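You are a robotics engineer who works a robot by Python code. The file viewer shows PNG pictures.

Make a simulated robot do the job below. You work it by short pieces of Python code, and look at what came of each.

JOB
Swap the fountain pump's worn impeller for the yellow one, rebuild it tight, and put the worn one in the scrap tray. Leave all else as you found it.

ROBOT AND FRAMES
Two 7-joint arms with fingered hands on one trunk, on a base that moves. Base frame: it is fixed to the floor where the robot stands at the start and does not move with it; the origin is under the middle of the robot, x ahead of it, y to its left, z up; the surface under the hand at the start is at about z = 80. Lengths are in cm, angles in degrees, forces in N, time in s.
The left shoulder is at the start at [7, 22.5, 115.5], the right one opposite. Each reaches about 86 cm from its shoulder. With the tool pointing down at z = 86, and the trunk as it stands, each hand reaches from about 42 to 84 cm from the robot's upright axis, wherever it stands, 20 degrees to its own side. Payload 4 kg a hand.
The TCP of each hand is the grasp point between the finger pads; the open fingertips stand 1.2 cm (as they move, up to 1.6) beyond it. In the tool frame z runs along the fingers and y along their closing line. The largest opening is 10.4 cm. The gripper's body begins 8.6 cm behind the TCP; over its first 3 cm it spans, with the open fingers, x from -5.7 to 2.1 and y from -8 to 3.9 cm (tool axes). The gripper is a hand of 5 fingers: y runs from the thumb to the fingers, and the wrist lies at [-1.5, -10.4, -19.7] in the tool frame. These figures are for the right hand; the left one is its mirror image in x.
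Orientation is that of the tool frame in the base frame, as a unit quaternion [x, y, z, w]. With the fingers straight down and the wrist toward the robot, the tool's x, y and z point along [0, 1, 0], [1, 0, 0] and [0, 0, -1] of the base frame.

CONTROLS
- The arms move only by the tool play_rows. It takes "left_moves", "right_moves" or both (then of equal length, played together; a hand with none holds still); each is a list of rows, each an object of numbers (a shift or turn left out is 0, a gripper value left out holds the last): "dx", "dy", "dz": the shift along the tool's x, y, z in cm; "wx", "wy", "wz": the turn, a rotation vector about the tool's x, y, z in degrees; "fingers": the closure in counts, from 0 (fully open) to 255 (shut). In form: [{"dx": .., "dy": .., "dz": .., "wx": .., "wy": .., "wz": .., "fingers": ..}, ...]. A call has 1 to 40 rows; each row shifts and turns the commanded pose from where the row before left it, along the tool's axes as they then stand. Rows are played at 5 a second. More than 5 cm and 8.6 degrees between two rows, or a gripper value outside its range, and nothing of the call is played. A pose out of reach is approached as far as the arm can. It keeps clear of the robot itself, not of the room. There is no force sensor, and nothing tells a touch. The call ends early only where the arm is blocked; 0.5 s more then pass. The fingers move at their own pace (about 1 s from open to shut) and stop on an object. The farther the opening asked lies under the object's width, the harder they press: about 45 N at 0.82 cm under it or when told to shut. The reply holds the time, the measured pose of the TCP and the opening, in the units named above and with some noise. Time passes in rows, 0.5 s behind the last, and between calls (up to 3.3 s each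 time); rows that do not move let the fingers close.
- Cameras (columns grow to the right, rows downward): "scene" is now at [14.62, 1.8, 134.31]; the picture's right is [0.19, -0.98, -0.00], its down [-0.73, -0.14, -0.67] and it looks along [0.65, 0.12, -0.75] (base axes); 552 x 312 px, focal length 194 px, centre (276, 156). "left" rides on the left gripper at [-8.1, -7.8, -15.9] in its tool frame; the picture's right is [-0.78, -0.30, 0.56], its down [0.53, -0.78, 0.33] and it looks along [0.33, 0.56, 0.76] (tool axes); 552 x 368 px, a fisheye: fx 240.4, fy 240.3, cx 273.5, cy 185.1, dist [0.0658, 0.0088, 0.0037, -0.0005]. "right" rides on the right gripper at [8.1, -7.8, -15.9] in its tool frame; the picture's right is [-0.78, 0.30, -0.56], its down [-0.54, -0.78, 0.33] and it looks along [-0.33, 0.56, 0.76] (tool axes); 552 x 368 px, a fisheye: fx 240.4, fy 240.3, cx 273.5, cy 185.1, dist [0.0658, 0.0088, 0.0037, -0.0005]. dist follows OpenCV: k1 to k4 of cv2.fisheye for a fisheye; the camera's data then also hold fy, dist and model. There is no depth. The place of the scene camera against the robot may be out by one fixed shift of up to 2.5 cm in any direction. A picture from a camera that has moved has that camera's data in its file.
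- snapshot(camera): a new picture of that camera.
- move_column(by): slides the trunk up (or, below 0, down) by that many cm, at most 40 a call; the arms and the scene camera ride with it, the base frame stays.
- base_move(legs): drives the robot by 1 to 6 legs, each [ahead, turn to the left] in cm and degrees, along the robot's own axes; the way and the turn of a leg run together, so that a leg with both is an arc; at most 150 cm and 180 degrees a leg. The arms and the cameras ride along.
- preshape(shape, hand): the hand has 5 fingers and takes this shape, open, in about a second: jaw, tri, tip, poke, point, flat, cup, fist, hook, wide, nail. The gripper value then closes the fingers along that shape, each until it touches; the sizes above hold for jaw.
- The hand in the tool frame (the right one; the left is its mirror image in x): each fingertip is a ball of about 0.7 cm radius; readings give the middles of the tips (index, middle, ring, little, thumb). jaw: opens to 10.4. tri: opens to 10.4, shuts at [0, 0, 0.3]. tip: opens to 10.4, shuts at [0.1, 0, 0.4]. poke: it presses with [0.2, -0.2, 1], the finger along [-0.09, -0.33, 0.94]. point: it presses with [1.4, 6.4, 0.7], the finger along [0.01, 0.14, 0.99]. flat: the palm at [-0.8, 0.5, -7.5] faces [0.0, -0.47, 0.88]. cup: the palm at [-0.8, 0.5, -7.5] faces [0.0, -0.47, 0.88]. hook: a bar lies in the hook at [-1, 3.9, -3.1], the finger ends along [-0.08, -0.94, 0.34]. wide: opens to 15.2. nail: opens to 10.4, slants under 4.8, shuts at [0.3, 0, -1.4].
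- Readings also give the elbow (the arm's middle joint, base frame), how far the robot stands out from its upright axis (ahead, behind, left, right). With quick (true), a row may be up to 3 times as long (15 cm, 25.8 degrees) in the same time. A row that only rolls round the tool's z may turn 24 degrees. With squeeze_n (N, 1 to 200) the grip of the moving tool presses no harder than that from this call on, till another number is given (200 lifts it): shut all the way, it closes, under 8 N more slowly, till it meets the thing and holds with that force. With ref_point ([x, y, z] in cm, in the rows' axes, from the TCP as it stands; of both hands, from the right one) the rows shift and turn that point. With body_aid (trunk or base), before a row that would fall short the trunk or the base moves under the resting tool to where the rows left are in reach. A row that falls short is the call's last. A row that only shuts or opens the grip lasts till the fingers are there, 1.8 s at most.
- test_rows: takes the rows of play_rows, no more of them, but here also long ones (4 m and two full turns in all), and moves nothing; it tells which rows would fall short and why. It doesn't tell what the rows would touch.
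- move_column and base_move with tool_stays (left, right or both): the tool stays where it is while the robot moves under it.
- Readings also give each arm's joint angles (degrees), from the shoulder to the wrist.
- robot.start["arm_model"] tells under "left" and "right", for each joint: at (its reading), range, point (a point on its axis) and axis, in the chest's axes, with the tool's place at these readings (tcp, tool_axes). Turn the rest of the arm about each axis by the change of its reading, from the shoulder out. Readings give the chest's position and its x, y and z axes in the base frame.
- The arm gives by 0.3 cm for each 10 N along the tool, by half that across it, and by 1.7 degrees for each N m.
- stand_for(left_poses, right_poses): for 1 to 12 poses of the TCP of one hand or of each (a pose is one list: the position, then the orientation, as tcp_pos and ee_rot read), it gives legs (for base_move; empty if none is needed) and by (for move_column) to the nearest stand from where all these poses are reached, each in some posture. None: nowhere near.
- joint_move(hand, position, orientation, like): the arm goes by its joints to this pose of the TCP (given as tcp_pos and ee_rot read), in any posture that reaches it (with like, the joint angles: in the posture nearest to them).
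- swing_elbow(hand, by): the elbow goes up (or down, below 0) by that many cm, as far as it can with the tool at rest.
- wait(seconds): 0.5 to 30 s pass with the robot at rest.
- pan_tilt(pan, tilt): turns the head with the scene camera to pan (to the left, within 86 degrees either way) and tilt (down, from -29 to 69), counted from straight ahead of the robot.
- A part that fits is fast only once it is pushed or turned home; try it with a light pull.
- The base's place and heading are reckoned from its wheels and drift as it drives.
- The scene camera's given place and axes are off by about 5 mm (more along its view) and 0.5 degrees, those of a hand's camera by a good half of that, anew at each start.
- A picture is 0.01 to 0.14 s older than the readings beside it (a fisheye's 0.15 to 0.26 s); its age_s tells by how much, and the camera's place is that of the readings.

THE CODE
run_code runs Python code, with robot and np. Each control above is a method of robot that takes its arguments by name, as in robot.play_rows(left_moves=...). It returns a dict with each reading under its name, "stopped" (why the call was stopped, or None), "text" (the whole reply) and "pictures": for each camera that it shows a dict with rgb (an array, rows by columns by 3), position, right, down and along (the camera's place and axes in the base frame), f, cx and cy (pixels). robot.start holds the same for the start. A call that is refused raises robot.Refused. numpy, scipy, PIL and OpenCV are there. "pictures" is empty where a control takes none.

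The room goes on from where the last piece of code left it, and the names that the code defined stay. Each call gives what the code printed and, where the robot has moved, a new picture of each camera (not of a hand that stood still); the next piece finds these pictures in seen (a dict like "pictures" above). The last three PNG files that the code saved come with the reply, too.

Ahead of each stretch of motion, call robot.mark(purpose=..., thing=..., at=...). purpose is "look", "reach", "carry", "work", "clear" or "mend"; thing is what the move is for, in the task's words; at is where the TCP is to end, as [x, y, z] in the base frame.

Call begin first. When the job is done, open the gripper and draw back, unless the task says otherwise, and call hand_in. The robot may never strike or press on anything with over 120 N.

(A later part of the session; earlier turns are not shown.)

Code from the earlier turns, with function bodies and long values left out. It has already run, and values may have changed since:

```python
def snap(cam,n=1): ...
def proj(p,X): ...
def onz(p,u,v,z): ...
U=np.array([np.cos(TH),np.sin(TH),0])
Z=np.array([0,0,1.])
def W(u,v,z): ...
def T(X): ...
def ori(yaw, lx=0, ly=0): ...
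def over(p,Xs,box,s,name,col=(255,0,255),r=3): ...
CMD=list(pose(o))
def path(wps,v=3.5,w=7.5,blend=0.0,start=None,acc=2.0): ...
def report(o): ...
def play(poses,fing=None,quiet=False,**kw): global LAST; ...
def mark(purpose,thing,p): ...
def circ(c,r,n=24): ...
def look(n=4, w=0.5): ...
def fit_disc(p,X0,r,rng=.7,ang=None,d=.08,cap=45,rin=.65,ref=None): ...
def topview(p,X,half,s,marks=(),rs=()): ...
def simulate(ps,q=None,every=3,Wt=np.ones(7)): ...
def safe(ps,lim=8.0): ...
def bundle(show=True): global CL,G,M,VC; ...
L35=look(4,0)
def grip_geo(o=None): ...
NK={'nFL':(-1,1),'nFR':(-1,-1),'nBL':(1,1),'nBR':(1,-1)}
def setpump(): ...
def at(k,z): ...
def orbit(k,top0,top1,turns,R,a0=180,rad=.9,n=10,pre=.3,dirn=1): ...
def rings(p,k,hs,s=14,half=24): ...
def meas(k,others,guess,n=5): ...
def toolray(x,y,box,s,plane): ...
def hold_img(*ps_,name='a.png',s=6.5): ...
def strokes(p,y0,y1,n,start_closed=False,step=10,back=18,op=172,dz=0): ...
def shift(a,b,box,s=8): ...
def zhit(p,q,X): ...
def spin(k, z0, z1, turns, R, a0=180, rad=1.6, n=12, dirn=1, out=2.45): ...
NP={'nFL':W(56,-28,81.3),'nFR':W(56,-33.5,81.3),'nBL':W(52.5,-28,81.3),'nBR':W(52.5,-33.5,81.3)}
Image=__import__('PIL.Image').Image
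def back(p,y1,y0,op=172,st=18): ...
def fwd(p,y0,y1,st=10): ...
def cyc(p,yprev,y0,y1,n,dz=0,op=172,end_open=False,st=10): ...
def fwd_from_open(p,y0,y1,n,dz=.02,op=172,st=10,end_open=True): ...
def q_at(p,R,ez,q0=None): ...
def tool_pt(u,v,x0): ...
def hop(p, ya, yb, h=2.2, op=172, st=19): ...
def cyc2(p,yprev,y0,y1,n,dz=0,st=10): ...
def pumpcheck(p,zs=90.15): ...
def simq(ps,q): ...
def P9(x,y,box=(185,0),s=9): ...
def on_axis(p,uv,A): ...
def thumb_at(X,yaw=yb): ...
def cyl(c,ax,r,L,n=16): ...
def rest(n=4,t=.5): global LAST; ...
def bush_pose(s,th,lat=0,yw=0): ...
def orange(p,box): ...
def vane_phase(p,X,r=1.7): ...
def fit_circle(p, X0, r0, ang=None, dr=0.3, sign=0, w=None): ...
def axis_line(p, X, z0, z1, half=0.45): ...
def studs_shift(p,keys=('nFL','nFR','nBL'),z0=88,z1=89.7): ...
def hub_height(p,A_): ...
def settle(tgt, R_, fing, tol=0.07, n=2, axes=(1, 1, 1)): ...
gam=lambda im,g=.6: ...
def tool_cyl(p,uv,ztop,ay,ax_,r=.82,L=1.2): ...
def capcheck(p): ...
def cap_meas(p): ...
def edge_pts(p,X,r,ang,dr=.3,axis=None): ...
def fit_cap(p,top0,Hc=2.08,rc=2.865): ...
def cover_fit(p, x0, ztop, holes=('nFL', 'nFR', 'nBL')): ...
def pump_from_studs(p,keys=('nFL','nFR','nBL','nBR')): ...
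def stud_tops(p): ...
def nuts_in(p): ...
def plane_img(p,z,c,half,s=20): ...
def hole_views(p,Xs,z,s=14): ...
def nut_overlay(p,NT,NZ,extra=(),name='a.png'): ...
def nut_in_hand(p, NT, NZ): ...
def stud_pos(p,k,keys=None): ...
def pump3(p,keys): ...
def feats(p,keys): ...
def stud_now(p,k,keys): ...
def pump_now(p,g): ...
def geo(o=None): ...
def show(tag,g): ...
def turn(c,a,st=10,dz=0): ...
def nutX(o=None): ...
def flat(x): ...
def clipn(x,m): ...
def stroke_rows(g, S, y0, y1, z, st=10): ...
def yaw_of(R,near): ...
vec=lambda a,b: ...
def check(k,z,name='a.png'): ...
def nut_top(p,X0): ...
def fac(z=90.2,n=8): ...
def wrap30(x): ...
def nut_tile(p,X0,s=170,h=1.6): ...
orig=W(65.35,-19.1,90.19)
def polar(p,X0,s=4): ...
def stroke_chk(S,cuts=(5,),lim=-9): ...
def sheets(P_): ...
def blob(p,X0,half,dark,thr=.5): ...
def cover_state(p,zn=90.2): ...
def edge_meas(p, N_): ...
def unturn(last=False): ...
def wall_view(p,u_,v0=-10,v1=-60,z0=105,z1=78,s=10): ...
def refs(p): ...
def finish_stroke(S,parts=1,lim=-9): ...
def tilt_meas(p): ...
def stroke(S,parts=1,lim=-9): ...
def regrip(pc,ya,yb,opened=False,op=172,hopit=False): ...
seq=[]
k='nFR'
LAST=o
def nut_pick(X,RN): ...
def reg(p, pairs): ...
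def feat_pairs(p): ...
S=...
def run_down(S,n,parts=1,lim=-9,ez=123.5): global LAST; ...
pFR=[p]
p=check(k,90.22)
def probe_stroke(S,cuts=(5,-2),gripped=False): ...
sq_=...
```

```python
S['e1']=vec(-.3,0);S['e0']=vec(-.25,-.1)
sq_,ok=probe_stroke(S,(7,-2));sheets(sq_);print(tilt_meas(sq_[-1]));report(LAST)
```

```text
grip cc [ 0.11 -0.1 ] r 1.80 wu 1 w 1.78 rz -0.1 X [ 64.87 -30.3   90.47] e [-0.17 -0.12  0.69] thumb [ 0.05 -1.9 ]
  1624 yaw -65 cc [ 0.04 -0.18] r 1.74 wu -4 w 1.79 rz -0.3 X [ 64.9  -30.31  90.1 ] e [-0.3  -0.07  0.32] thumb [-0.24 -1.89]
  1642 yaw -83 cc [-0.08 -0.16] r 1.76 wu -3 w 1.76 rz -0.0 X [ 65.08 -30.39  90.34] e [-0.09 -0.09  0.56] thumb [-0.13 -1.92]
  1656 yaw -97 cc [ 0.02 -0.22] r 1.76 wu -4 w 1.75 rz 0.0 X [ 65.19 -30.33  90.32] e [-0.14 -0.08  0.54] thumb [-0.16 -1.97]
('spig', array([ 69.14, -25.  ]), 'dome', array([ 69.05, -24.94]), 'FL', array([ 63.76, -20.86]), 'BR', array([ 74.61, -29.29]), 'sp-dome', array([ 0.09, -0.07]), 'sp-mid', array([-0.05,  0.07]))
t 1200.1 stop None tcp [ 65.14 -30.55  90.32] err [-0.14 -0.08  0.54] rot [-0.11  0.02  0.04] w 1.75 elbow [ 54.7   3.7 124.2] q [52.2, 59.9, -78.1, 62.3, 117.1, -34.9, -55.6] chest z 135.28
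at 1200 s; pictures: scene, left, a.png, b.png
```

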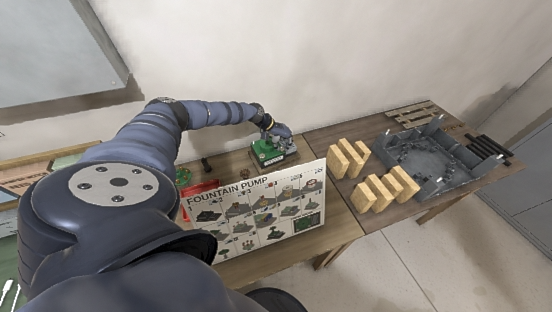

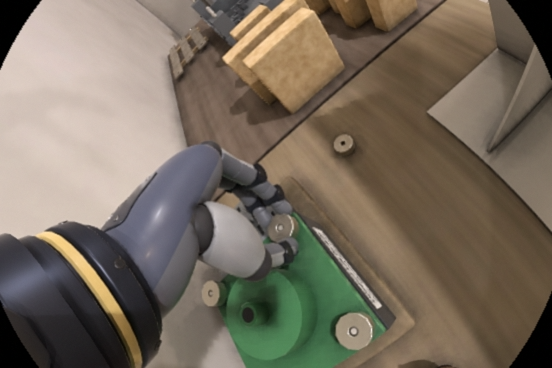

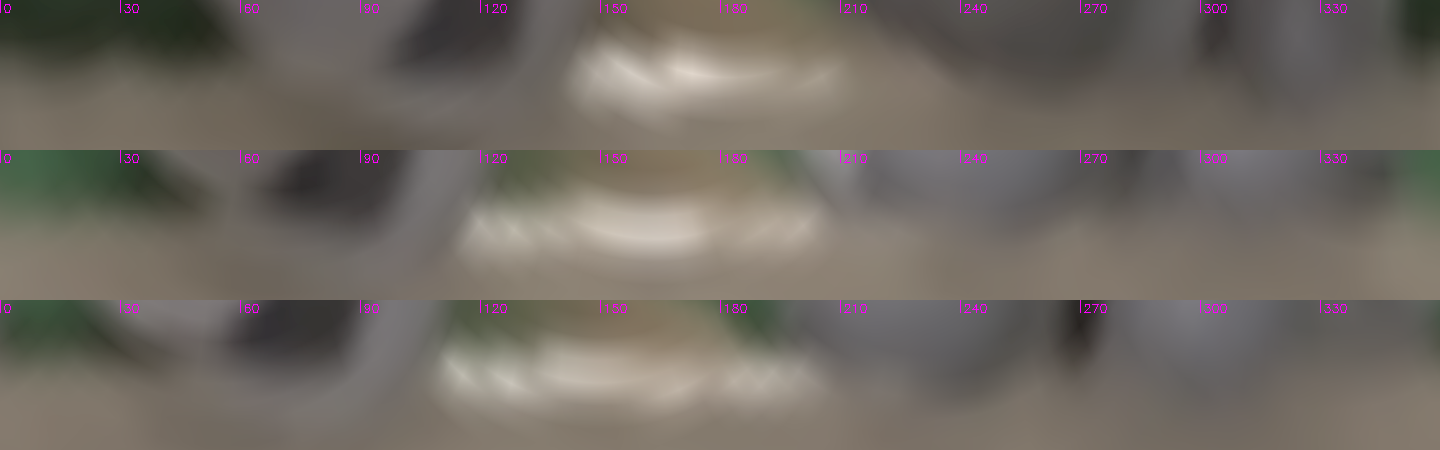

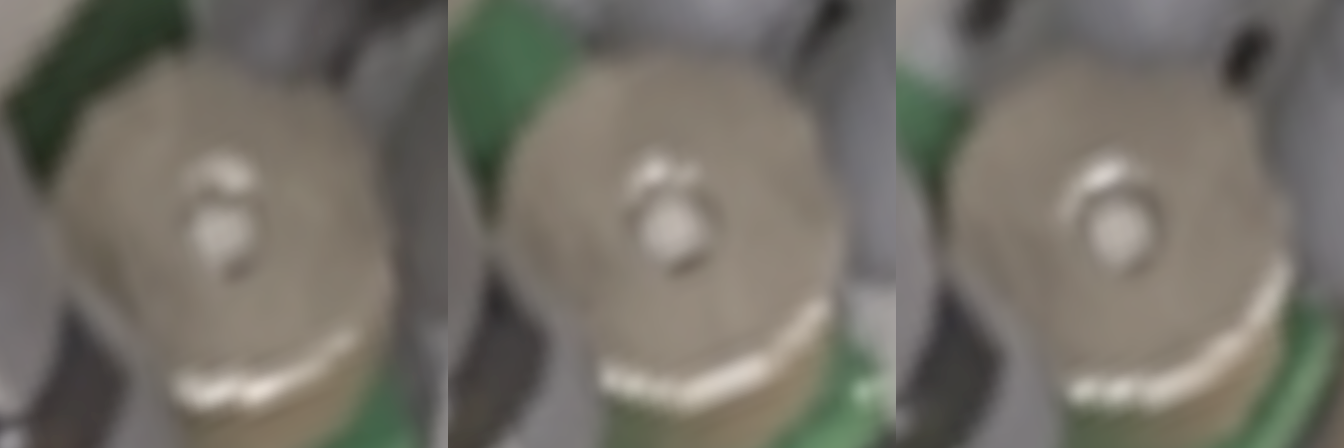

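```python
sq_,ok=probe_stroke(S,(-4,-3,-2));sheets(sq_);print(tilt_meas(sq_[-1]));report(LAST)
```

```text
grip cc [ 0.13 -0.12] r 1.72 wu 1 w 1.62 rz -0.2 X [ 64.94 -30.29  90.15] e [-0.14 -0.12  0.37] thumb [ 0.02 -1.83]
  1716 yaw -65 cc [ 0.09 -0.12] r 1.71 wu -1 w 1.61 rz -0.1 X [ 64.96 -30.28  90.18] e [-0.31 -0.01  0.4 ] thumb [ 0.02 -1.83]
  1725 yaw -74 cc [-0.16 -0.11] r 1.69 wu -1 w 1.65 rz 0.2 X [ 64.82 -30.38  90.12] e [-0.25 -0.01  0.34] thumb [-0.11 -1.8 ]
  1734 yaw -83 cc [ 0.25 -0.2 ] r 1.74 wu -2 w 1.60 rz 0.2 X [ 65.11 -30.24  90.14] e [-0.37 -0.02  0.36] thumb [-0.05 -1.92]
  1748 yaw -97 cc [ 0.19 -0.26] r 1.75 wu -6 w 1.59 rz 0.0 X [ 64.99 -30.24  90.3 ] e [-0.49  0.    0.52] thumb [-0.28 -1.95]
('spig', array([ 69.3 , -25.08]), 'dome', array([ 69.2 , -25.04]), 'FL', array([ 64.07, -20.77]), 'BR', array([ 74.65, -29.56]), 'sp-dome', array([ 0.09, -0.04]), 'sp-mid', array([-0.06,  0.09]))
t 1208.6 stop None tcp [ 64.78 -30.47  90.3 ] err [-0.49  0.    0.52] rot [-0.23  0.04  0.04] w 1.59 elbow [ 54.5   3.9 124.6] q [51.9, 60.2, -78.1, 63.3, 116.6, -34.4, -54.8] chest z 135.16
at 1209 s; pictures: scene, left, a.png, b.png
```

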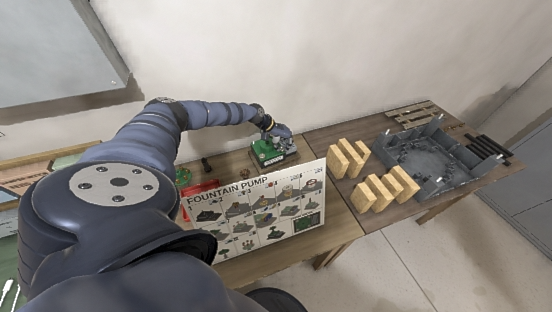

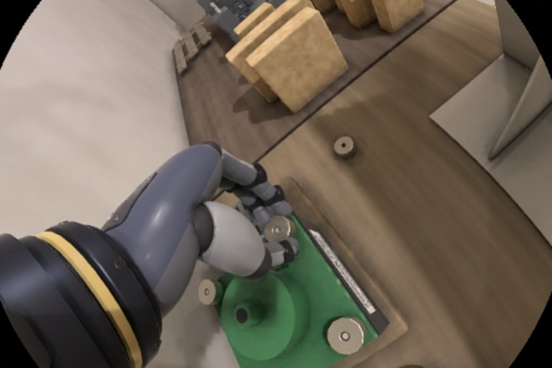

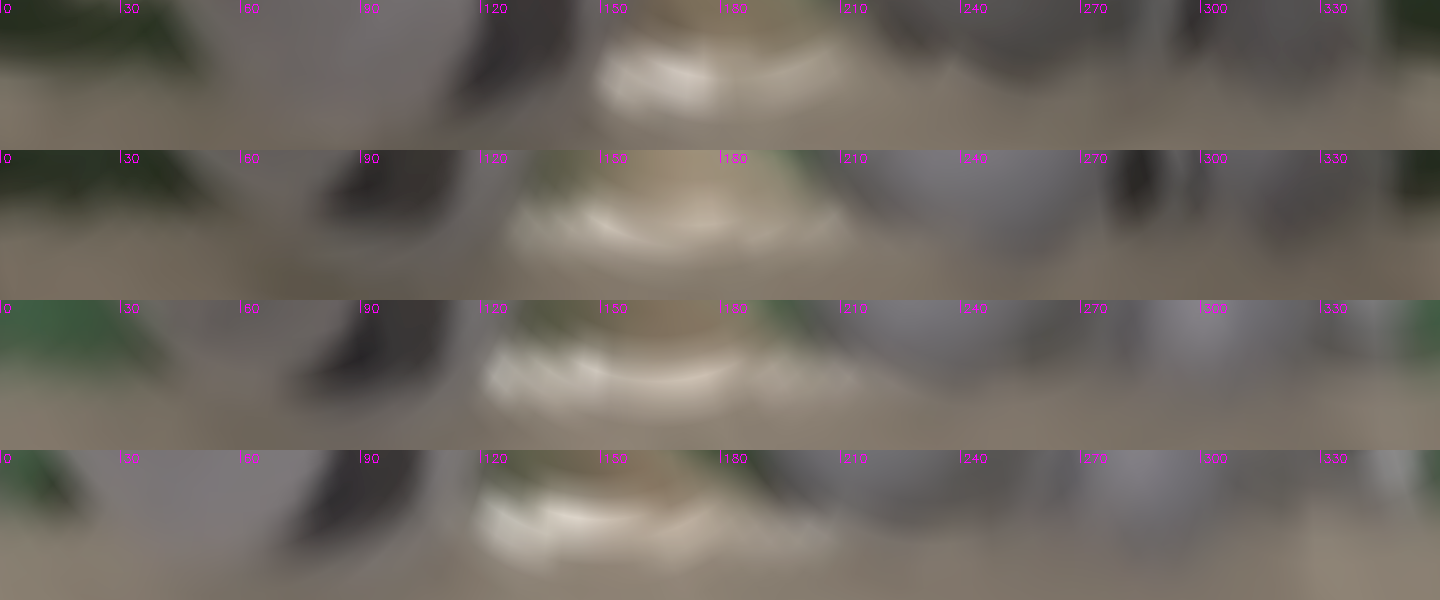

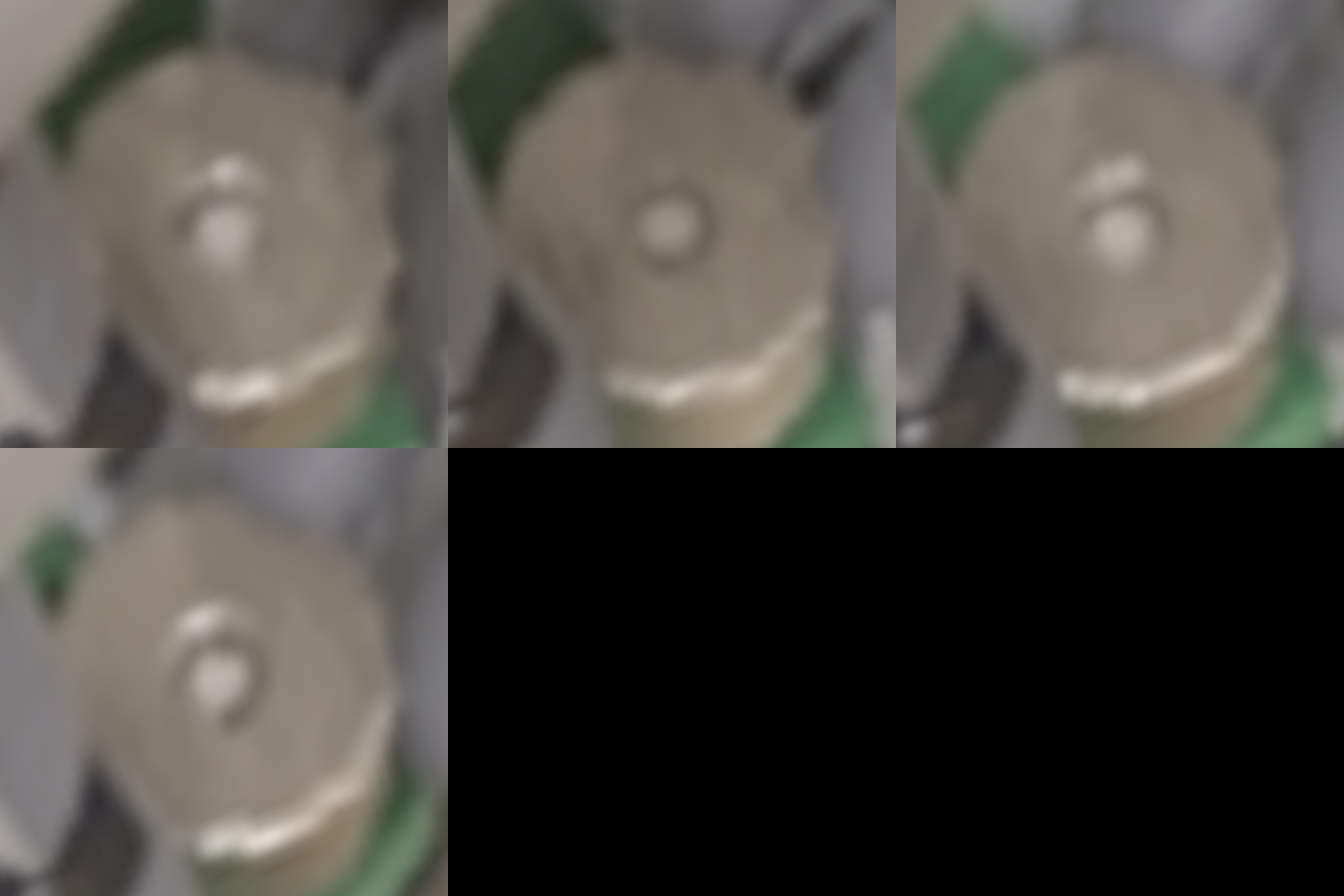

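```python
k='nBL';X=NP[k];RN=ori(-70);c0=CMD[0].copy();tg=flat(X)+vec(.2,.15)
ps1=path([(c0+Z*3.4,ori(-97)),(tg+Z*92+vec(1.5,1.5),ori(-76)),(tg+Z*87,RN),(tg+Z*81.3,RN)],v=3,blend=.8);q1,mc=simulate(ps1,every=3);print(mc)
ps3=path([(tg+Z*93,RN),(W(64,-29,97.5),ori(-35)),(at(k,96.5)+vec(-1,-1),ori(12)),(at(k,93.2),ori(20)),(at(k,90.3),ori(20)),(at(k,90.3),ori(-72))],v=3,blend=.9,start=ps1[-1]);print(simulate(ps3,q1,every=4)[1])
```

```text
[ 65.3 -30.5  91.2] e 0.02 clr 19.4 elbow [ 54.   4. 125.] [ 53.  61. -78.  63. 116. -36. -55.]
[ 60.6 -34.6  92.5] e 0.01 clr 19.5 elbow [ 55.   3. 127.] [ 63.  60. -92.  77.  86. -25.  -6.]
[ 56.5 -38.4  88.1] e 0.0 clr 13.2 elbow [ 53.  -1. 123.] [ 57.  52. -89.  77.  49. -28.  39.]
[ 56.1 -38.8  81.3] e 0.0 clr 11.2 elbow [ 51.  -4. 119.] [ 51.  44. -89.  64.  44. -22.  42.]
11.166223398616994
[ 56.1 -38.8  82.8] e 0.0 clr 11.6 elbow [ 52.  -3. 120.] [ 52.  45. -89.  67.  44. -24.  43.]
[ 57.1 -37.6  93.3] e 0.0 clr 13.6 elbow [ 54.   1. 125.] [ 60.  57. -86.  86.  46. -38.  47.]
[ 63.5 -29.7  97.1] e 0.01 clr 16.8 elbow [ 55.   7. 128.] [ 58.  68. -81.  95.  38. -53.  74.]
[ 68.8 -24.1  96.9] e 0.0 clr 19.0 elbow [ 55.   8. 128.] [ 56.  69. -79.  92.  37. -67.  94.]
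[ 73.1 -19.8  92.9] e 0.0 clr 20.1 elbow [ 55.   5. 126.] [ 53.  64. -78.  78.  40. -74. 110.]
[ 73.2 -19.6  90.3] e 0.01 clr 19.6 elbow [ 55.   8. 126.] [ 50.  67. -81.  79.  36. -57.  98.]
[ 73.2 -19.6  90.3] e 0.0 clr 21.0 elbow [ 55.  10. 128.] [ 50.  73. -85.  79.  40. -33.  72.]
[ 73.2 -19.6  90.3] e 0.01 clr 22.3 elbow [ 55.  10. 129.] [ 55.  74. -92.  70.  99. -16.  -7.]
[ 73.2 -19.6  90.3] e 0.0 clr 21.3 elbow [ 55.  10. 127.] [ 47.  72. -80.  65. 121. -23. -42.]
11.611581053207926
at 1209 s; pictures: none, as the robot has not moved
```

```python
mark('reach','back-left nut',flat(X)+Z*81.4)
c0=CMD[0]+vec(-.3,0)+Z*.1
ps=[(c0,CMD[1].copy())]*2+path([(c0+Z*3.4,ori(-97)),(tg+Z*92+vec(1.5,1.5),ori(-76)),(tg+Z*87,RN),(tg+Z*82.7,RN)],v=3,blend=.8,start=(c0,CMD[1].copy()))
play(safe(ps,7.5),172)
p=rest(5);t,R=p['tcp'];Xn,sc=fit_disc(p,flat(X)+Z*81.45,1.25,rng=.6);print('nut',T(Xn),sc,'NP',T(X),'tcp',T(t),'d',T(Xn-t))
Image.fromarray(gam(over(p,circ(Xn,1.25,24),(225,165,335,275),8,None,r=2),.75)).save('a.png')
```

```text
t 1211.2 stop None tcp [ 55.93 -39.    82.93] err [-0.17 -0.19  0.23] rot [ 0.12 -0.11 -0.15] w 3.43 elbow [ 51.9  -2.9 120.6] q [53.2, 45.5, -90.6, 67.9, 42.9, -23.6, 45.4] chest z 135.16
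nut [ 56.08 -39.01  81.45] 7.010920630394824 NP [ 55.9  -38.96  81.45] tcp [ 55.94 -39.03  82.96] d [ 0.14  0.02 -1.51]
at 1212 s; pictures: scene, left, a.png
```

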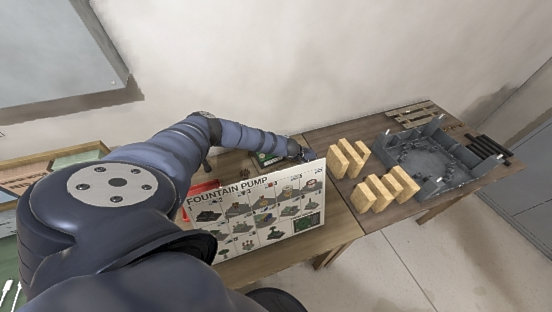

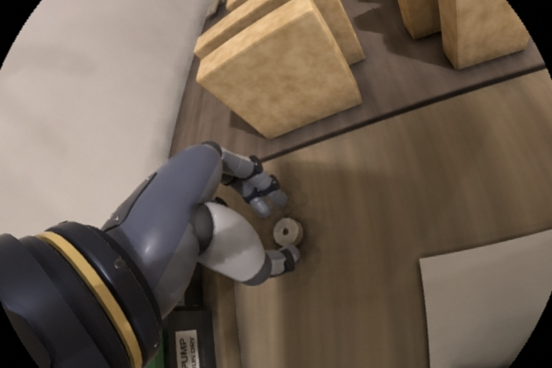

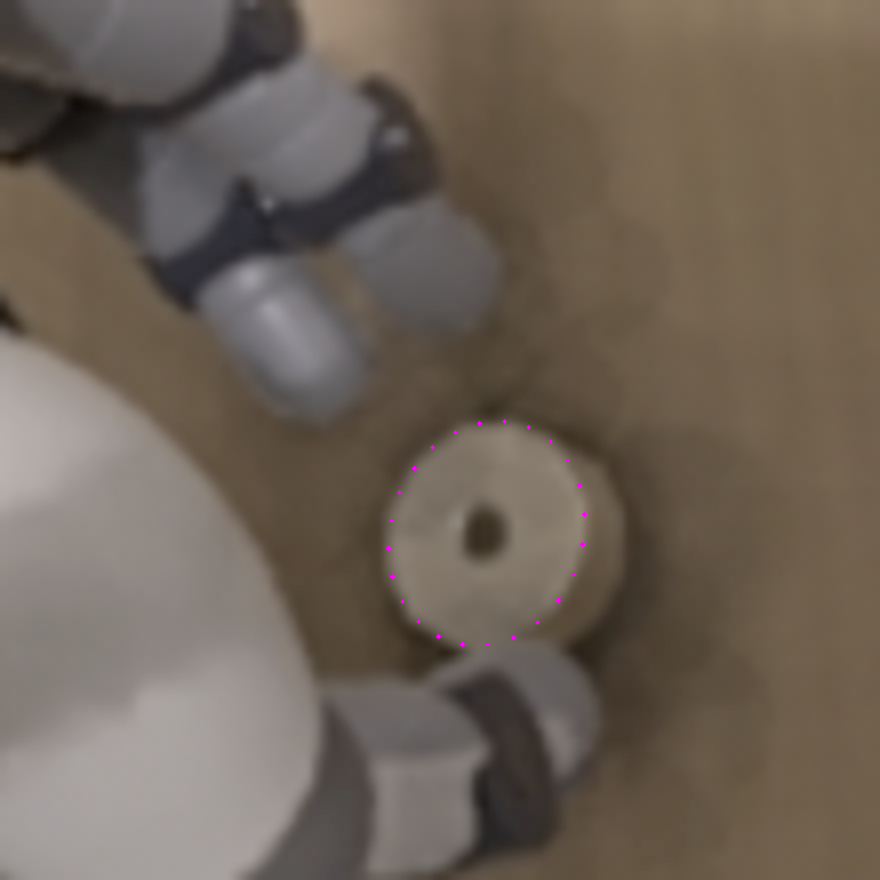

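```python
p,NT,NZ=nut_pick(Xn-U*.05,RN);nut_overlay(p,NT,NZ)
```

```text
z 81.28
t 1214.2 stop None tcp [ 55.91 -38.78  81.23] err [-0.26  0.01  0.11] rot [ 0.12 -0.11 -0.15] w 1.8 elbow [ 51.   -3.8 119.6] q [51.9, 43.7, -90.6, 64.6, 42.9, -21.6, 44.8] chest z 135.17
  tips [[-0.95, 1.34, 0.39], [0.9, 1.5, 0.46], [-0.11, -1.78, 0.31]] centre [ 0.1  -0.05] R 1.74 windup -2.0
nut [ 55.91 -38.67  81.47] 6.102505178380021 bore [ 55.9  -38.7   81.47] 7.720702424417372 in tool [ 0.03 -0.08 -0.24]
at 1215 s; pictures: scene, left, a.png
```

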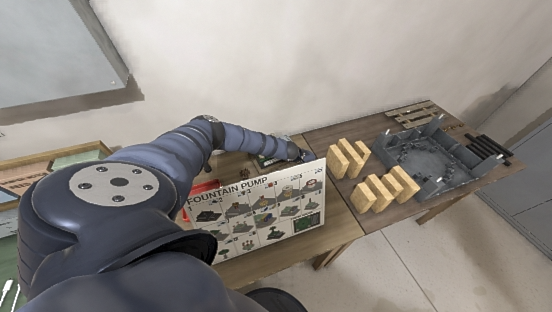

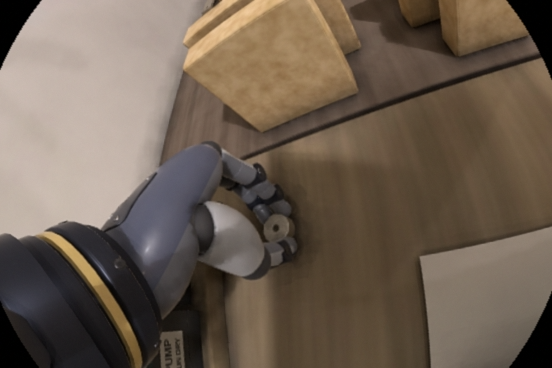

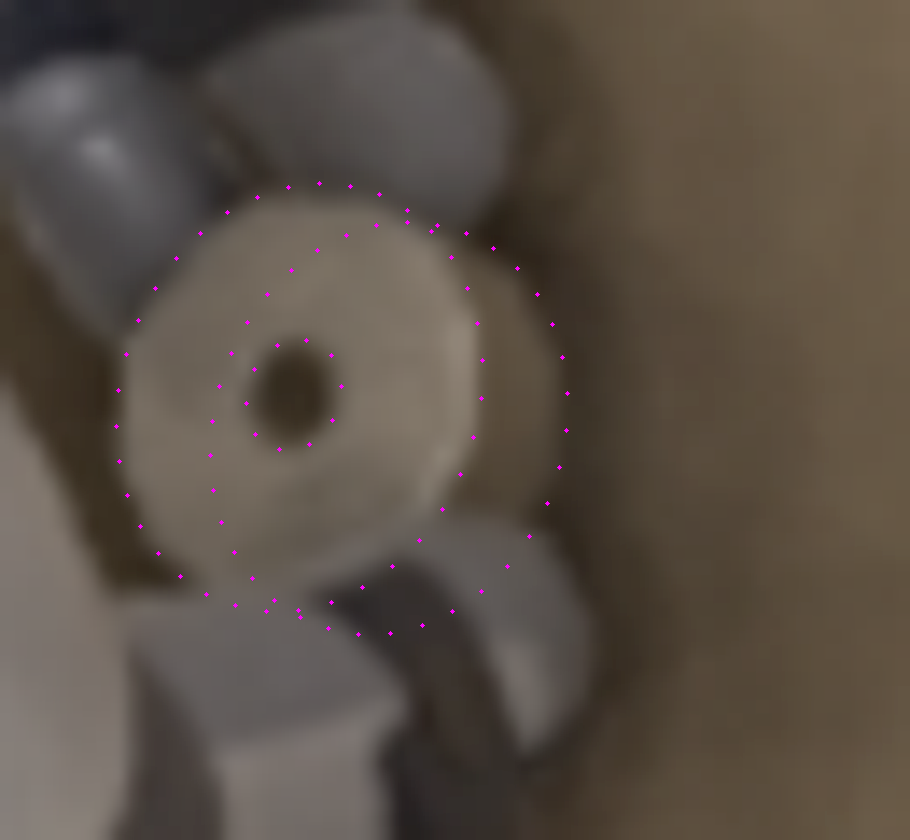

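```python
t,R=p['tcp'];Xb=onz(p,*proj(p,t+R@NT)[0],t[2]+.17);NT=R.T@(Xb-t);print(NT)
PP=np.array([69.12,-25.0,6.6]);setpump()
RN=ori(20);tg=at(k,93.1)-RN@NT+vec(.15,.2);c0=CMD[0].copy();R0=CMD[1].copy()
mark('carry','back-left nut onto its stud',at(k,90.5))
ps=path([(c0+Z*12,R0),(W(64,-29,97.3),ori(-35)),(at(k,96.3)+vec(-.8,-.8),ori(12)),(tg,RN)],v=2.8,blend=.9,acc=3)
play(safe(ps,7.5),255,squeeze_n=8);grip_geo()
p=rest(6);pH=p;Xb,Xl=nut_in_hand(p,NT,NZ);print('top',T(Xb),'low',T(Xl),'tcp',T(p['tcp'][0]),T(p['position']))
print(k,T(M[k]),axis_line(p,M[k],89.0,89.9,.6))
def pump_pairs(p,keys=('nFL','nFR','nBR')):
    return [(fit_disc(p,at(kk,90.15),1.25,rng=.6)[0],at(kk,90.15)) for kk in keys]
prs=pump_pairs(p);print([T(a-b) for a,b in prs]);s,r=reg(p,prs);print(T(s),np.linalg.norm(r,axis=1).round(2),'nut->',T(Xb+s))
Image.fromarray(gam(over(p,[at(kk,z) for kk in NK for z in (88.78,90.1)]+circ(Xb,1.25,24),(215,160,375,300),8,None,r=2),.75)).save('a.png')
Image.fromarray(gam(np.hstack([topview(p,at(k,z),1.6,120,[at(k,z)],[.3]) for z in (90.1,88.78)]),.75)).save('b.png')
```

```text
[ 0.06 -0.04 -0.17]
t 1219.0 stop None tcp [ 73.3  -19.68  93.31] err [-0.25 -0.16  0.38] rot [-0.09  0.08 -0.32] w 1.76 elbow [ 55.1   5.2 126. ] q [54.0, 63.9, -78.6, 77.7, 40.9, -75.2, 110.0] chest z 135.14
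  tips [[-0.74, 1.28, 0.33], [0.82, 1.45, 0.36], [-0.1, -1.82, 0.3]] centre [ 0.2  -0.14] R 1.71 windup -3.0
top [ 73.18 -19.57  93.5 ] low [ 73.18 -19.55  92.5 ] tcp [ 73.31 -19.69  93.33] [ 68.4  -30.   109.66]
nBL [ 73.35 -19.67  90.19] (np.float64(0.11321533923303838), array([-0.9 ,  0.43]), np.float64(0.5650000000000005))
[array([-0.07, -0.06,  0.  ]), array([ 0.04, -0.08,  0.  ]), array([0.07, 0.04, 0.  ])]
[-0.01  0.05 -0.07] [0.08 0.05 0.08] nut-> [ 73.17 -19.53  93.43]
at 1219 s; pictures: scene, left, a.png, b.png
```

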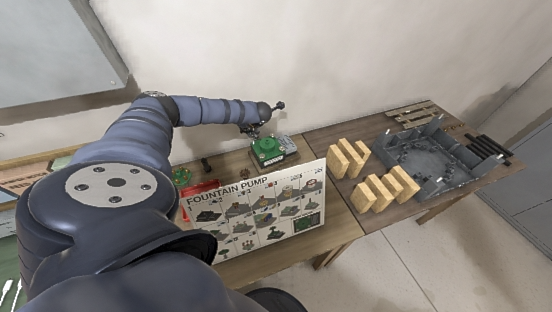

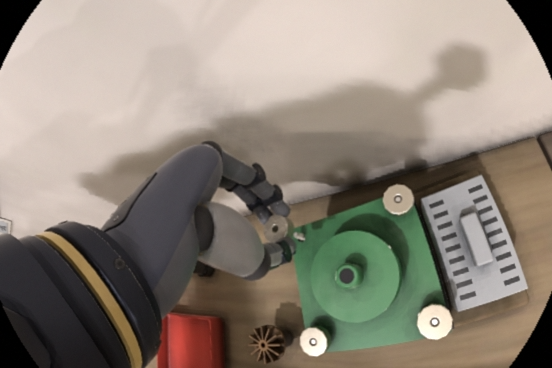

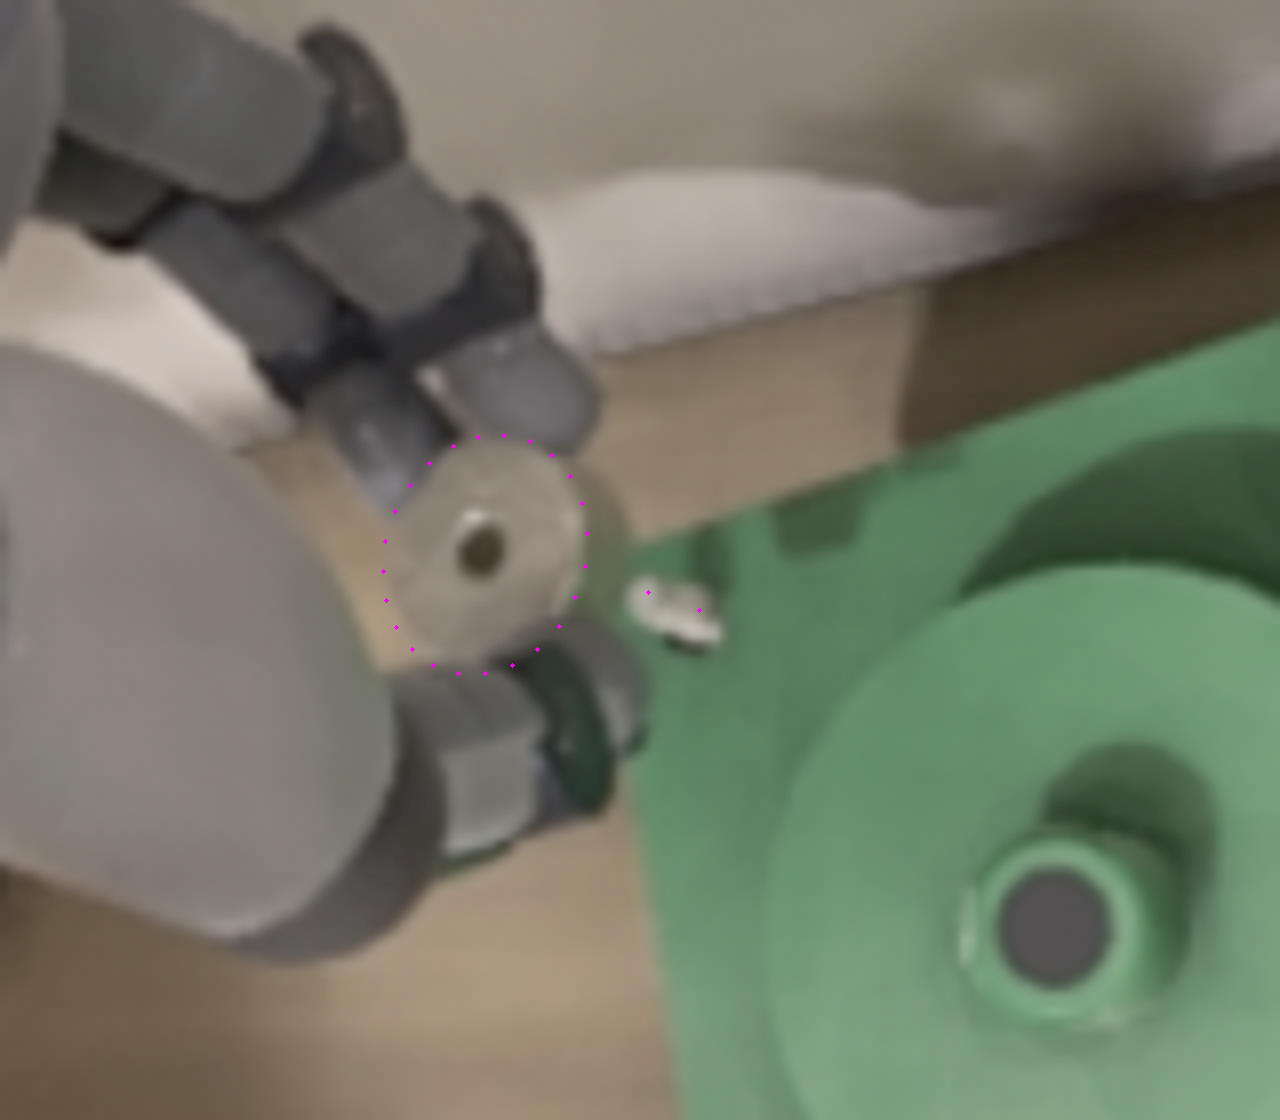

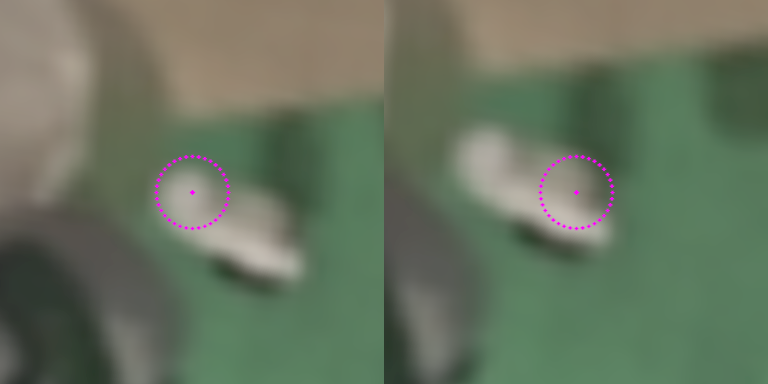

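```python
PRS=[a for a,b in prs];ST=W(73.29,-19.63,90.1)
def nut_vs_stud(p):
    Xb,Xl=nut_in_hand(p,NT,NZ);s,r=reg(p,[(fit_disc(p,a,1.25,rng=.6)[0],a) for a in PRS]);print('shift',T(s),np.linalg.norm(r,axis=1).round(2),'top',T(Xb+s),'low',T(Xl+s),'stud',T(ST),'in tool',p['tcp'][1].T@(Xb-p['tcp'][0]))
    return flat(ST-((Xl+Xb)/2+s)),(Xb+s)[2]
tg=CMD[0]+vec(.07,-.07)-Z*1.65
play(safe(path([(tg,RN)],v=.6),7.5),255,squeeze_n=8)
p=rest(6);d,zt=nut_vs_stud(p);print(T(d))
if np.linalg.norm(d)<.15:
    c0=CMD[0]+d*.6;ps=path([(c0-Z*(zt-90.55),RN)],v=.3)
    play(safe(ps,7.5),255,squeeze_n=8);grip_geo();p=rest(6);nut_vs_stud(p)
nut_overlay(p,NT,NZ)
```

```text
t 1220.5 stop None tcp [ 73.51 -19.71  91.78] err [-0.11 -0.12  0.5 ] rot [-0.01  0.16 -0.47] w 1.76 elbow [ 54.5   4.5 125.4] q [52.7, 62.4, -78.7, 75.1, 40.2, -73.2, 110.3] chest z 135.14
shift [-0.04 -0.05 -0.06] [0.01 0.   0.01] top [ 73.35 -19.61  91.9 ] low [ 73.33 -19.61  90.9 ] stud [ 73.29 -19.63  90.1 ] in tool [ 0.15 -0.08 -0.17]
[-0.05 -0.02  0.  ]
t 1222.5 stop None tcp [ 73.39 -19.76  90.39] err [-0.21 -0.16  0.46] rot [-0.01  0.16 -0.32] w 1.82 elbow [ 54.6   4.2 124.9] q [52.5, 60.9, -80.6, 72.8, 40.1, -71.2, 111.4] chest z 135.46
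  tips [[-0.9, 1.18, 0.22], [0.97, 1.39, 0.33], [-0.09, -1.86, 0.29]] centre [ 0.2  -0.16] R 1.73 windup -2.0
shift [ 0.02 -0.02  0.05] [0.01 0.   0.01] top [ 73.26 -19.61  90.61] low [ 73.28 -19.61  89.61] stud [ 73.29 -19.63  90.1 ] in tool [ 0.2  -0.08 -0.17]
at 1223 s; pictures: scene, left, a.png
```

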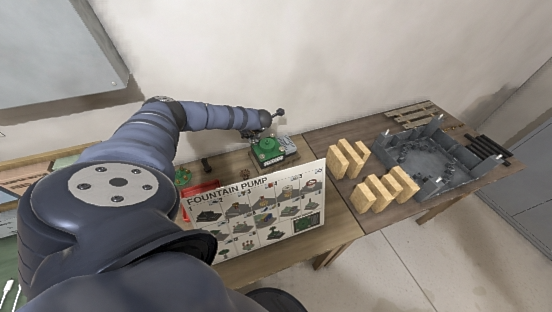

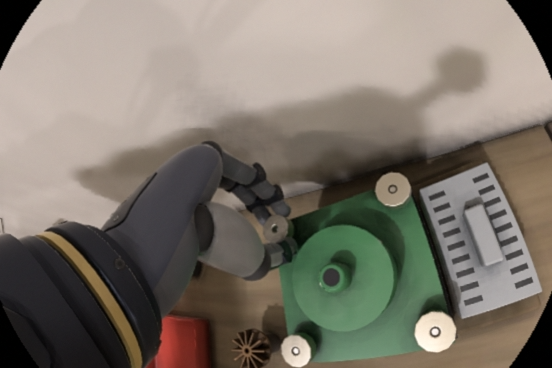

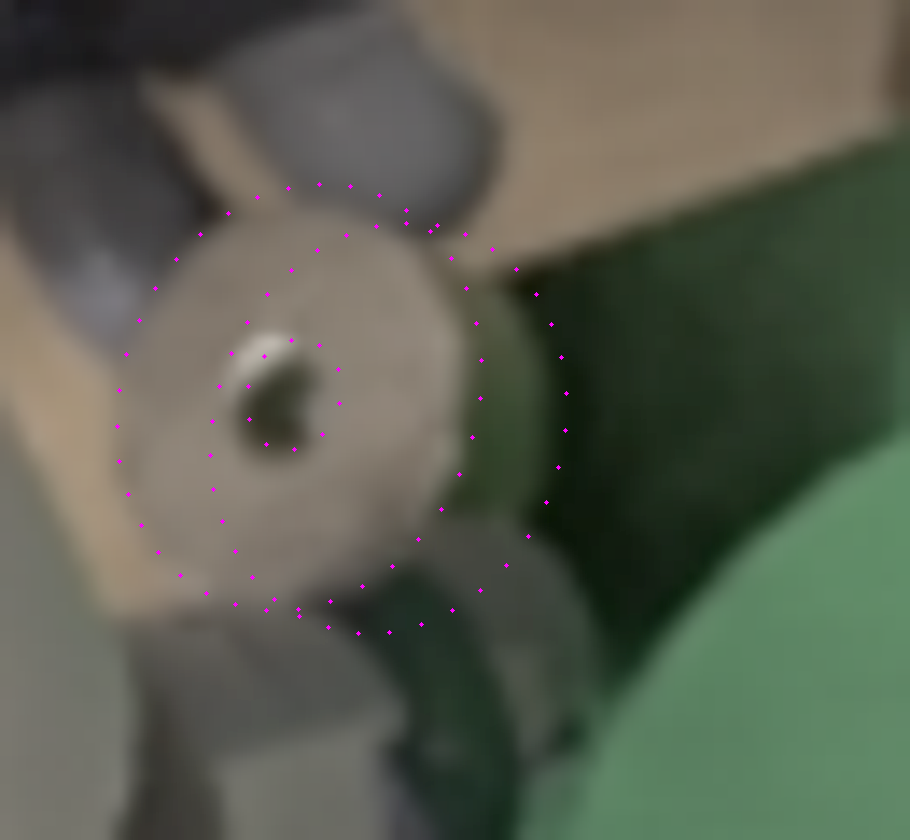

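```python
def stroke(S,parts=1,lim=-9):
    y0,y1=S['y0'],S['y1'];g=nutX();z=S['zc'];S['N']=S['N']*.7+g['N']*.3
    Cs=flat(S['N']-S['e0'])+Z*z
    ps,f=regrip(Cs,S['yaw'],y0,hopit=S.get('hop',False));play(safe(ps,7.5),f,quiet=True,squeeze_n=S.get('sq',8));S['yaw']=y0
    g=nutX();S['e0']+=.3*(flat(g['e'])-S['e0']);S['N']+=.25*(g['N']-S['N']);show(' grip',g)
    if g['r']<1.55 or abs(g['d'][0])>.5: print('POOR GRIP');return False
    g['d']*=.7;g['N']=S['N'];dz=min(abs(y1-y0)/3600,max(z-S.get('zmin',89.88),0))
    ps=stroke_rows(g,S,y0,y1,z-dz);safe(ps,7.5);ch=np.array_split(np.arange(len(ps)),parts)
    for c_ in ch:
        play([ps[i] for i in c_],255,quiet=True);g=nutX();y=yaw_of(CMD[1],y0);S['sum']+=S['yaw']-y;S['yaw']=y;show('  %4.0f'%S['sum'],g);S['left']=ps[c_[-1]+1:]
        if g['wu']<lim or g['r']<1.55: print('RESISTS');return False
    S['e1']+=.3*(flat(g['e'])-S['e1']);S['zc']=z-dz;return True
mark('work','screw the back-left nut down',at(k,90.1))
g=nutX();S=dict(y0=20,y1=-72,yaw=20,zc=89.92,zmin=89.72,e0=vec(-.2,-.16),e1=vec(-.2,-.1),N=g['N'].copy(),home=g['N'].copy(),sum=0.)
if finish_stroke(S): run_down(S,7)
report(LAST);p=check(k,90.42);pBL=[p];print(tilt_meas(p))
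```

```text
grip cc [ 0.12 -0.13] r 1.74 wu -3 w 1.76 rz -0.3 X [ 73.22 -19.69  90.39] e [-0.21 -0.16  0.46] thumb [-0.09 -1.86]
    92 cc [ 0.12 -0.11] r 1.72 wu -4 w 1.70 rz -0.1 X [ 73.14 -19.52  90.39] e [-0.5   0.06  0.5 ] thumb [-0.17 -1.8 ]
 grip cc [0.05 0.  ] r 1.74 wu -1 w 1.84 rz 0.0 X [ 73.15 -19.57  90.32] e [-0.29 -0.04  0.43] thumb [-0.01 -1.74]
   184 cc [ 0.04 -0.08] r 1.74 wu -4 w 1.66 rz -0.1 X [ 73.2  -19.52  90.31] e [-0.39 -0.    0.44] thumb [-0.21 -1.8 ]
 grip cc [ 0.15 -0.07] r 1.75 wu -0 w 1.61 rz 0.0 X [ 73.26 -19.64  90.18] e [-0.05 -0.19  0.31] thumb [-0.01 -1.82]
   276 cc [ 0.19 -0.09] r 1.73 wu -2 w 1.23 rz 0.1 X [ 73.34 -19.62  90.26] e [-0.38 -0.06  0.42] thumb [-0.12 -1.79]
 grip cc [ 0.16 -0.01] r 1.72 wu -2 w 1.65 rz -0.1 X [ 73.1  -19.6   90.28] e [-0.26 -0.17  0.44] thumb [-0.04 -1.72]
   368 cc [-0.02 -0.08] r 1.77 wu -3 w 1.54 rz -0.3 X [ 73.21 -19.58  90.32] e [-0.32  0.02  0.5 ] thumb [-0.15 -1.84]
 grip cc [0.17 0.02] r 1.76 wu -1 w 1.84 rz -0.3 X [ 73.03 -19.47  90.13] e [-0.34 -0.08  0.31] thumb [ 0.03 -1.74]
   460 cc [ 0.16 -0.01] r 1.74 wu -2 w 1.75 rz -0.2 X [ 73.39 -19.49  90.2 ] e [-0.28  0.08  0.41] thumb [-0.2  -1.71]
 grip cc [ 0.07 -0.11] r 1.77 wu -2 w 1.66 rz -0.1 X [ 73.16 -19.49  90.37] e [-0.17 -0.01  0.58] thumb [-0.16 -1.86]
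   552 cc [ 0.14 -0.28] r 1.77 wu -0 w 1.48 rz -0.4 X [ 73.39 -19.42  90.28] e [-0.29 -0.02  0.51] thumb [-0.03 -2.04]
 grip cc [ 0.08 -0.06] r 1.73 wu -1 w 1.43 rz -0.2 X [ 73.19 -19.65  90.24] e [-0.2  -0.2   0.47] thumb [-0.05 -1.78]
   644 cc [-0.04 -0.21] r 1.76 wu -1 w 1.62 rz -0.4 X [ 73.15 -19.58  90.31] e [-0.38 -0.07  0.57] thumb [-0.06 -1.97]
 grip cc [ 0.24 -0.06] r 1.88 wu -0 w 1.82 rz 0.0 X [ 73.18 -19.26  90.43] e [-0.09  0.07  0.69] thumb [-0.03 -1.92]
   736 cc [-0.06 -0.11] r 1.74 wu -1 w 1.83 rz -0.3 X [ 73.08 -19.38  90.24] e [-0.35  0.19  0.52] thumb [-0.07 -1.85]
t 1275.3 stop None tcp [ 73.17 -19.47  90.24] err [-0.35  0.19  0.52] rot [-0.11 -0.12 -0.29] w 1.83 elbow [ 52.8  11.8 123.1] q [22.1, 67.5, -41.5, 64.9, 99.8, -32.4, -35.3] chest z 135.39
cam [ 73.14 -19.46  90.42] [-0.02 -0.02 -0.18]
('spig', array([ 68.86, -24.74]), 'dome', array([ 68.82, -24.67]), 'FL', array([ 63.61, -20.64]), 'BR', array([ 74.32, -28.95]), 'sp-dome', array([ 0.04, -0.08]), 'sp-mid', array([-0.1 ,  0.05]))
at 1275 s; pictures: scene, left, a.png
```

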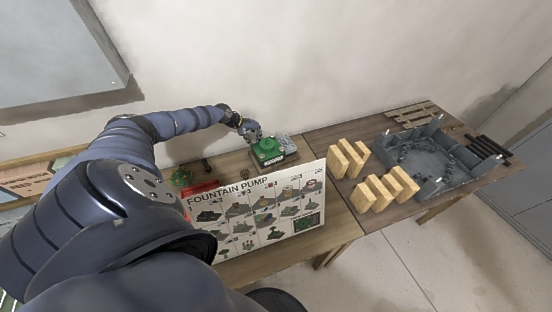

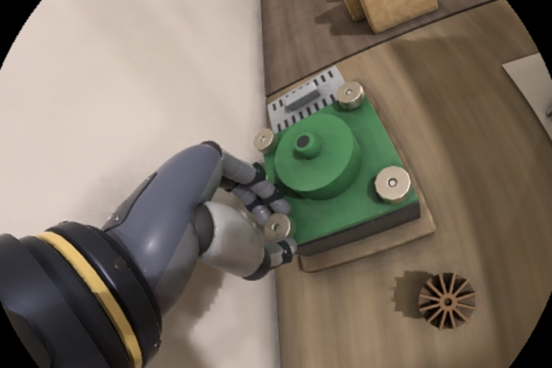

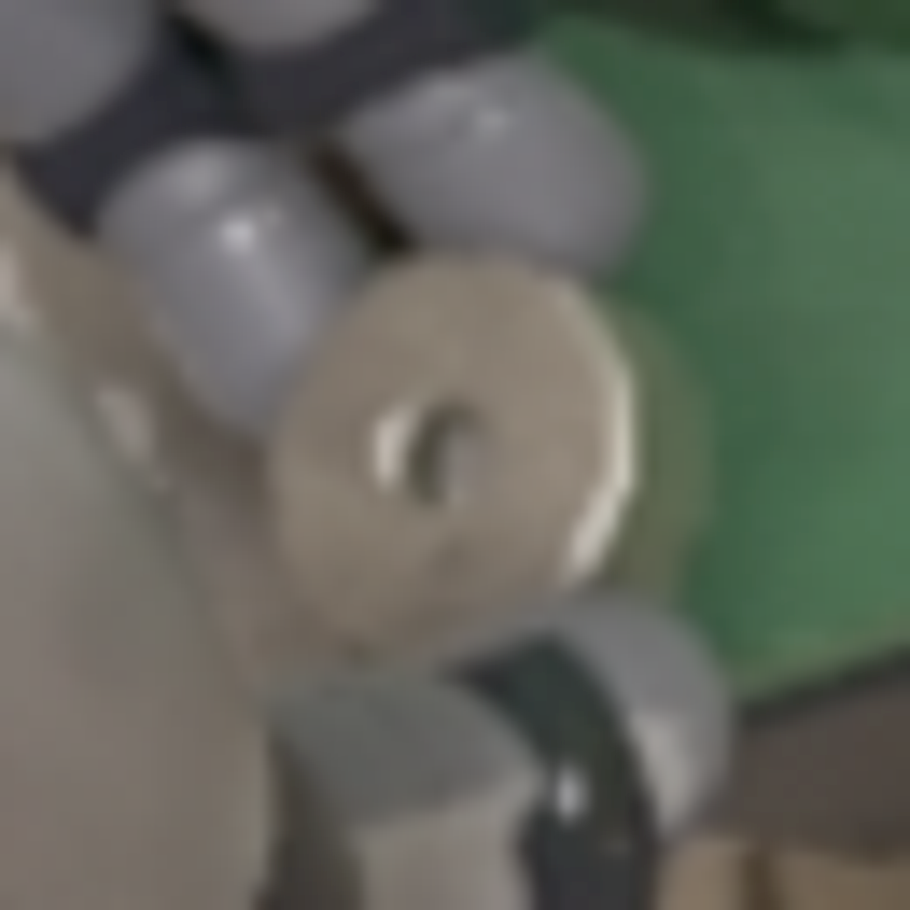

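```python
run_down(S,7,ez=125)
report(LAST);p=check(k,90.22);pBL.append(p);print(tilt_meas(p))
Image.fromarray(gam(np.hstack([nut_tile(pBL[0],at(k,90.42)),nut_tile(p,at(k,90.22)),nut_tile(L35,orig)]),.75)).save('a.png')
```

```text
grip cc [0.1  0.07] r 1.78 wu 1 w 1.79 rz -0.2 X [ 73.15 -19.38  90.21] e [-0.21 -0.01  0.49] thumb [ 0.02 -1.71]
   828 cc [0.   0.04] r 1.75 wu -2 w 1.64 rz -0.3 X [ 73.22 -19.65  90.25] e [-0.35 -0.06  0.53] thumb [-0.14 -1.71]
 grip cc [ 0.16 -0.02] r 1.72 wu -3 w 1.69 rz -0.2 X [ 73.02 -19.59  90.32] e [-0.26 -0.17  0.6 ] thumb [-0.14 -1.71]
   920 cc [ 0.18 -0.04] r 1.70 wu -5 w 1.65 rz -0.1 X [ 73.37 -19.61  90.35] e [-0.33 -0.04  0.63] thumb [-0.26 -1.69]
 grip cc [0.14 0.08] r 1.71 wu -1 w 1.77 rz -0.2 X [ 73.18 -19.66  90.32] e [-0.24 -0.25  0.6 ] thumb [-0.02 -1.63]
  1012 cc [ 0.12 -0.02] r 1.74 wu -2 w 1.75 rz -0.1 X [ 73.37 -19.43  90.42] e [-0.32  0.15  0.7 ] thumb [-0.09 -1.74]
elbow up 8.896297771629209
t 1297.2 stop None tcp [ 73.26 -19.48  90.4 ] err [-0.33  0.15  0.68] rot [-0.01  0.34 -0.07] w 1.75 elbow [ 53.5  11.6 124.5] q [28.2, 69.6, -51.8, 64.8, 105.7, -29.8, -36.2] chest z 135.22
 grip cc [-0.02 -0.1 ] r 1.78 wu 0 w 1.93 rz -0.2 X [ 73.22 -19.51  90.4 ] e [-0.15  0.05  0.68] thumb [ 0.   -1.88]
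  1104 cc [-0.09 -0.14] r 1.74 wu -2 w 1.86 rz -0.2 X [ 73.18 -19.58  90.34] e [-0.43  0.05  0.62] thumb [-0.09 -1.88]
 grip cc [ 0.1  -0.13] r 1.78 wu -0 w 1.80 rz -0.1 X [ 73.12 -19.7   90.29] e [-0.13 -0.18  0.57] thumb [-0.01 -1.91]
  1196 cc [ 0.01 -0.23] r 1.73 wu -3 w 1.63 rz -0.1 X [ 73.09 -19.47  90.3 ] e [-0.53  0.12  0.58] thumb [-0.15 -1.95]
 grip cc [0.07 0.02] r 1.77 wu 1 w 1.81 rz -0.2 X [ 73.28 -19.58  90.29] e [-0.05 -0.1   0.57] thumb [ 0.05 -1.75]
  1288 cc [-0.08 -0.15] r 1.75 wu 1 w 1.68 rz -0.4 X [ 73.3  -19.53  90.4 ] e [-0.29  0.06  0.68] thumb [ 0.02 -1.9 ]
 grip cc [0.   0.03] r 1.83 wu -0 w 1.63 rz -0.2 X [ 73.25 -19.46  90.21] e [-0.12  0.08  0.49] thumb [ 0.04 -1.8 ]
  1380 cc [-0.16 -0.05] r 1.71 wu -3 w 1.59 rz -0.1 X [ 73.23 -19.5   90.26] e [-0.34  0.18  0.54] thumb [-0.15 -1.76]
t 1324.8 stop None tcp [ 73.4  -19.5   90.26] err [-0.34  0.18  0.54] rot [-0.33 -0.36 -0.07] w 1.59 elbow [ 52.4  12.2 122.2] q [19.3, 66.2, -36.0, 64.7, 96.6, -34.0, -34.9] chest z 135.12
cam [ 73.22 -19.62  90.22] [-0.2   0.05  0.04]
('spig', array([ 68.91, -24.88]), 'dome', array([ 68.85, -24.8 ]), 'FL', array([ 63.62, -20.7 ]), 'BR', array([ 74.37, -29.23]), 'sp-dome', array([ 0.06, -0.09]), 'sp-mid', array([-0.09,  0.08]))
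at 1325 s; pictures: scene, a.png
```

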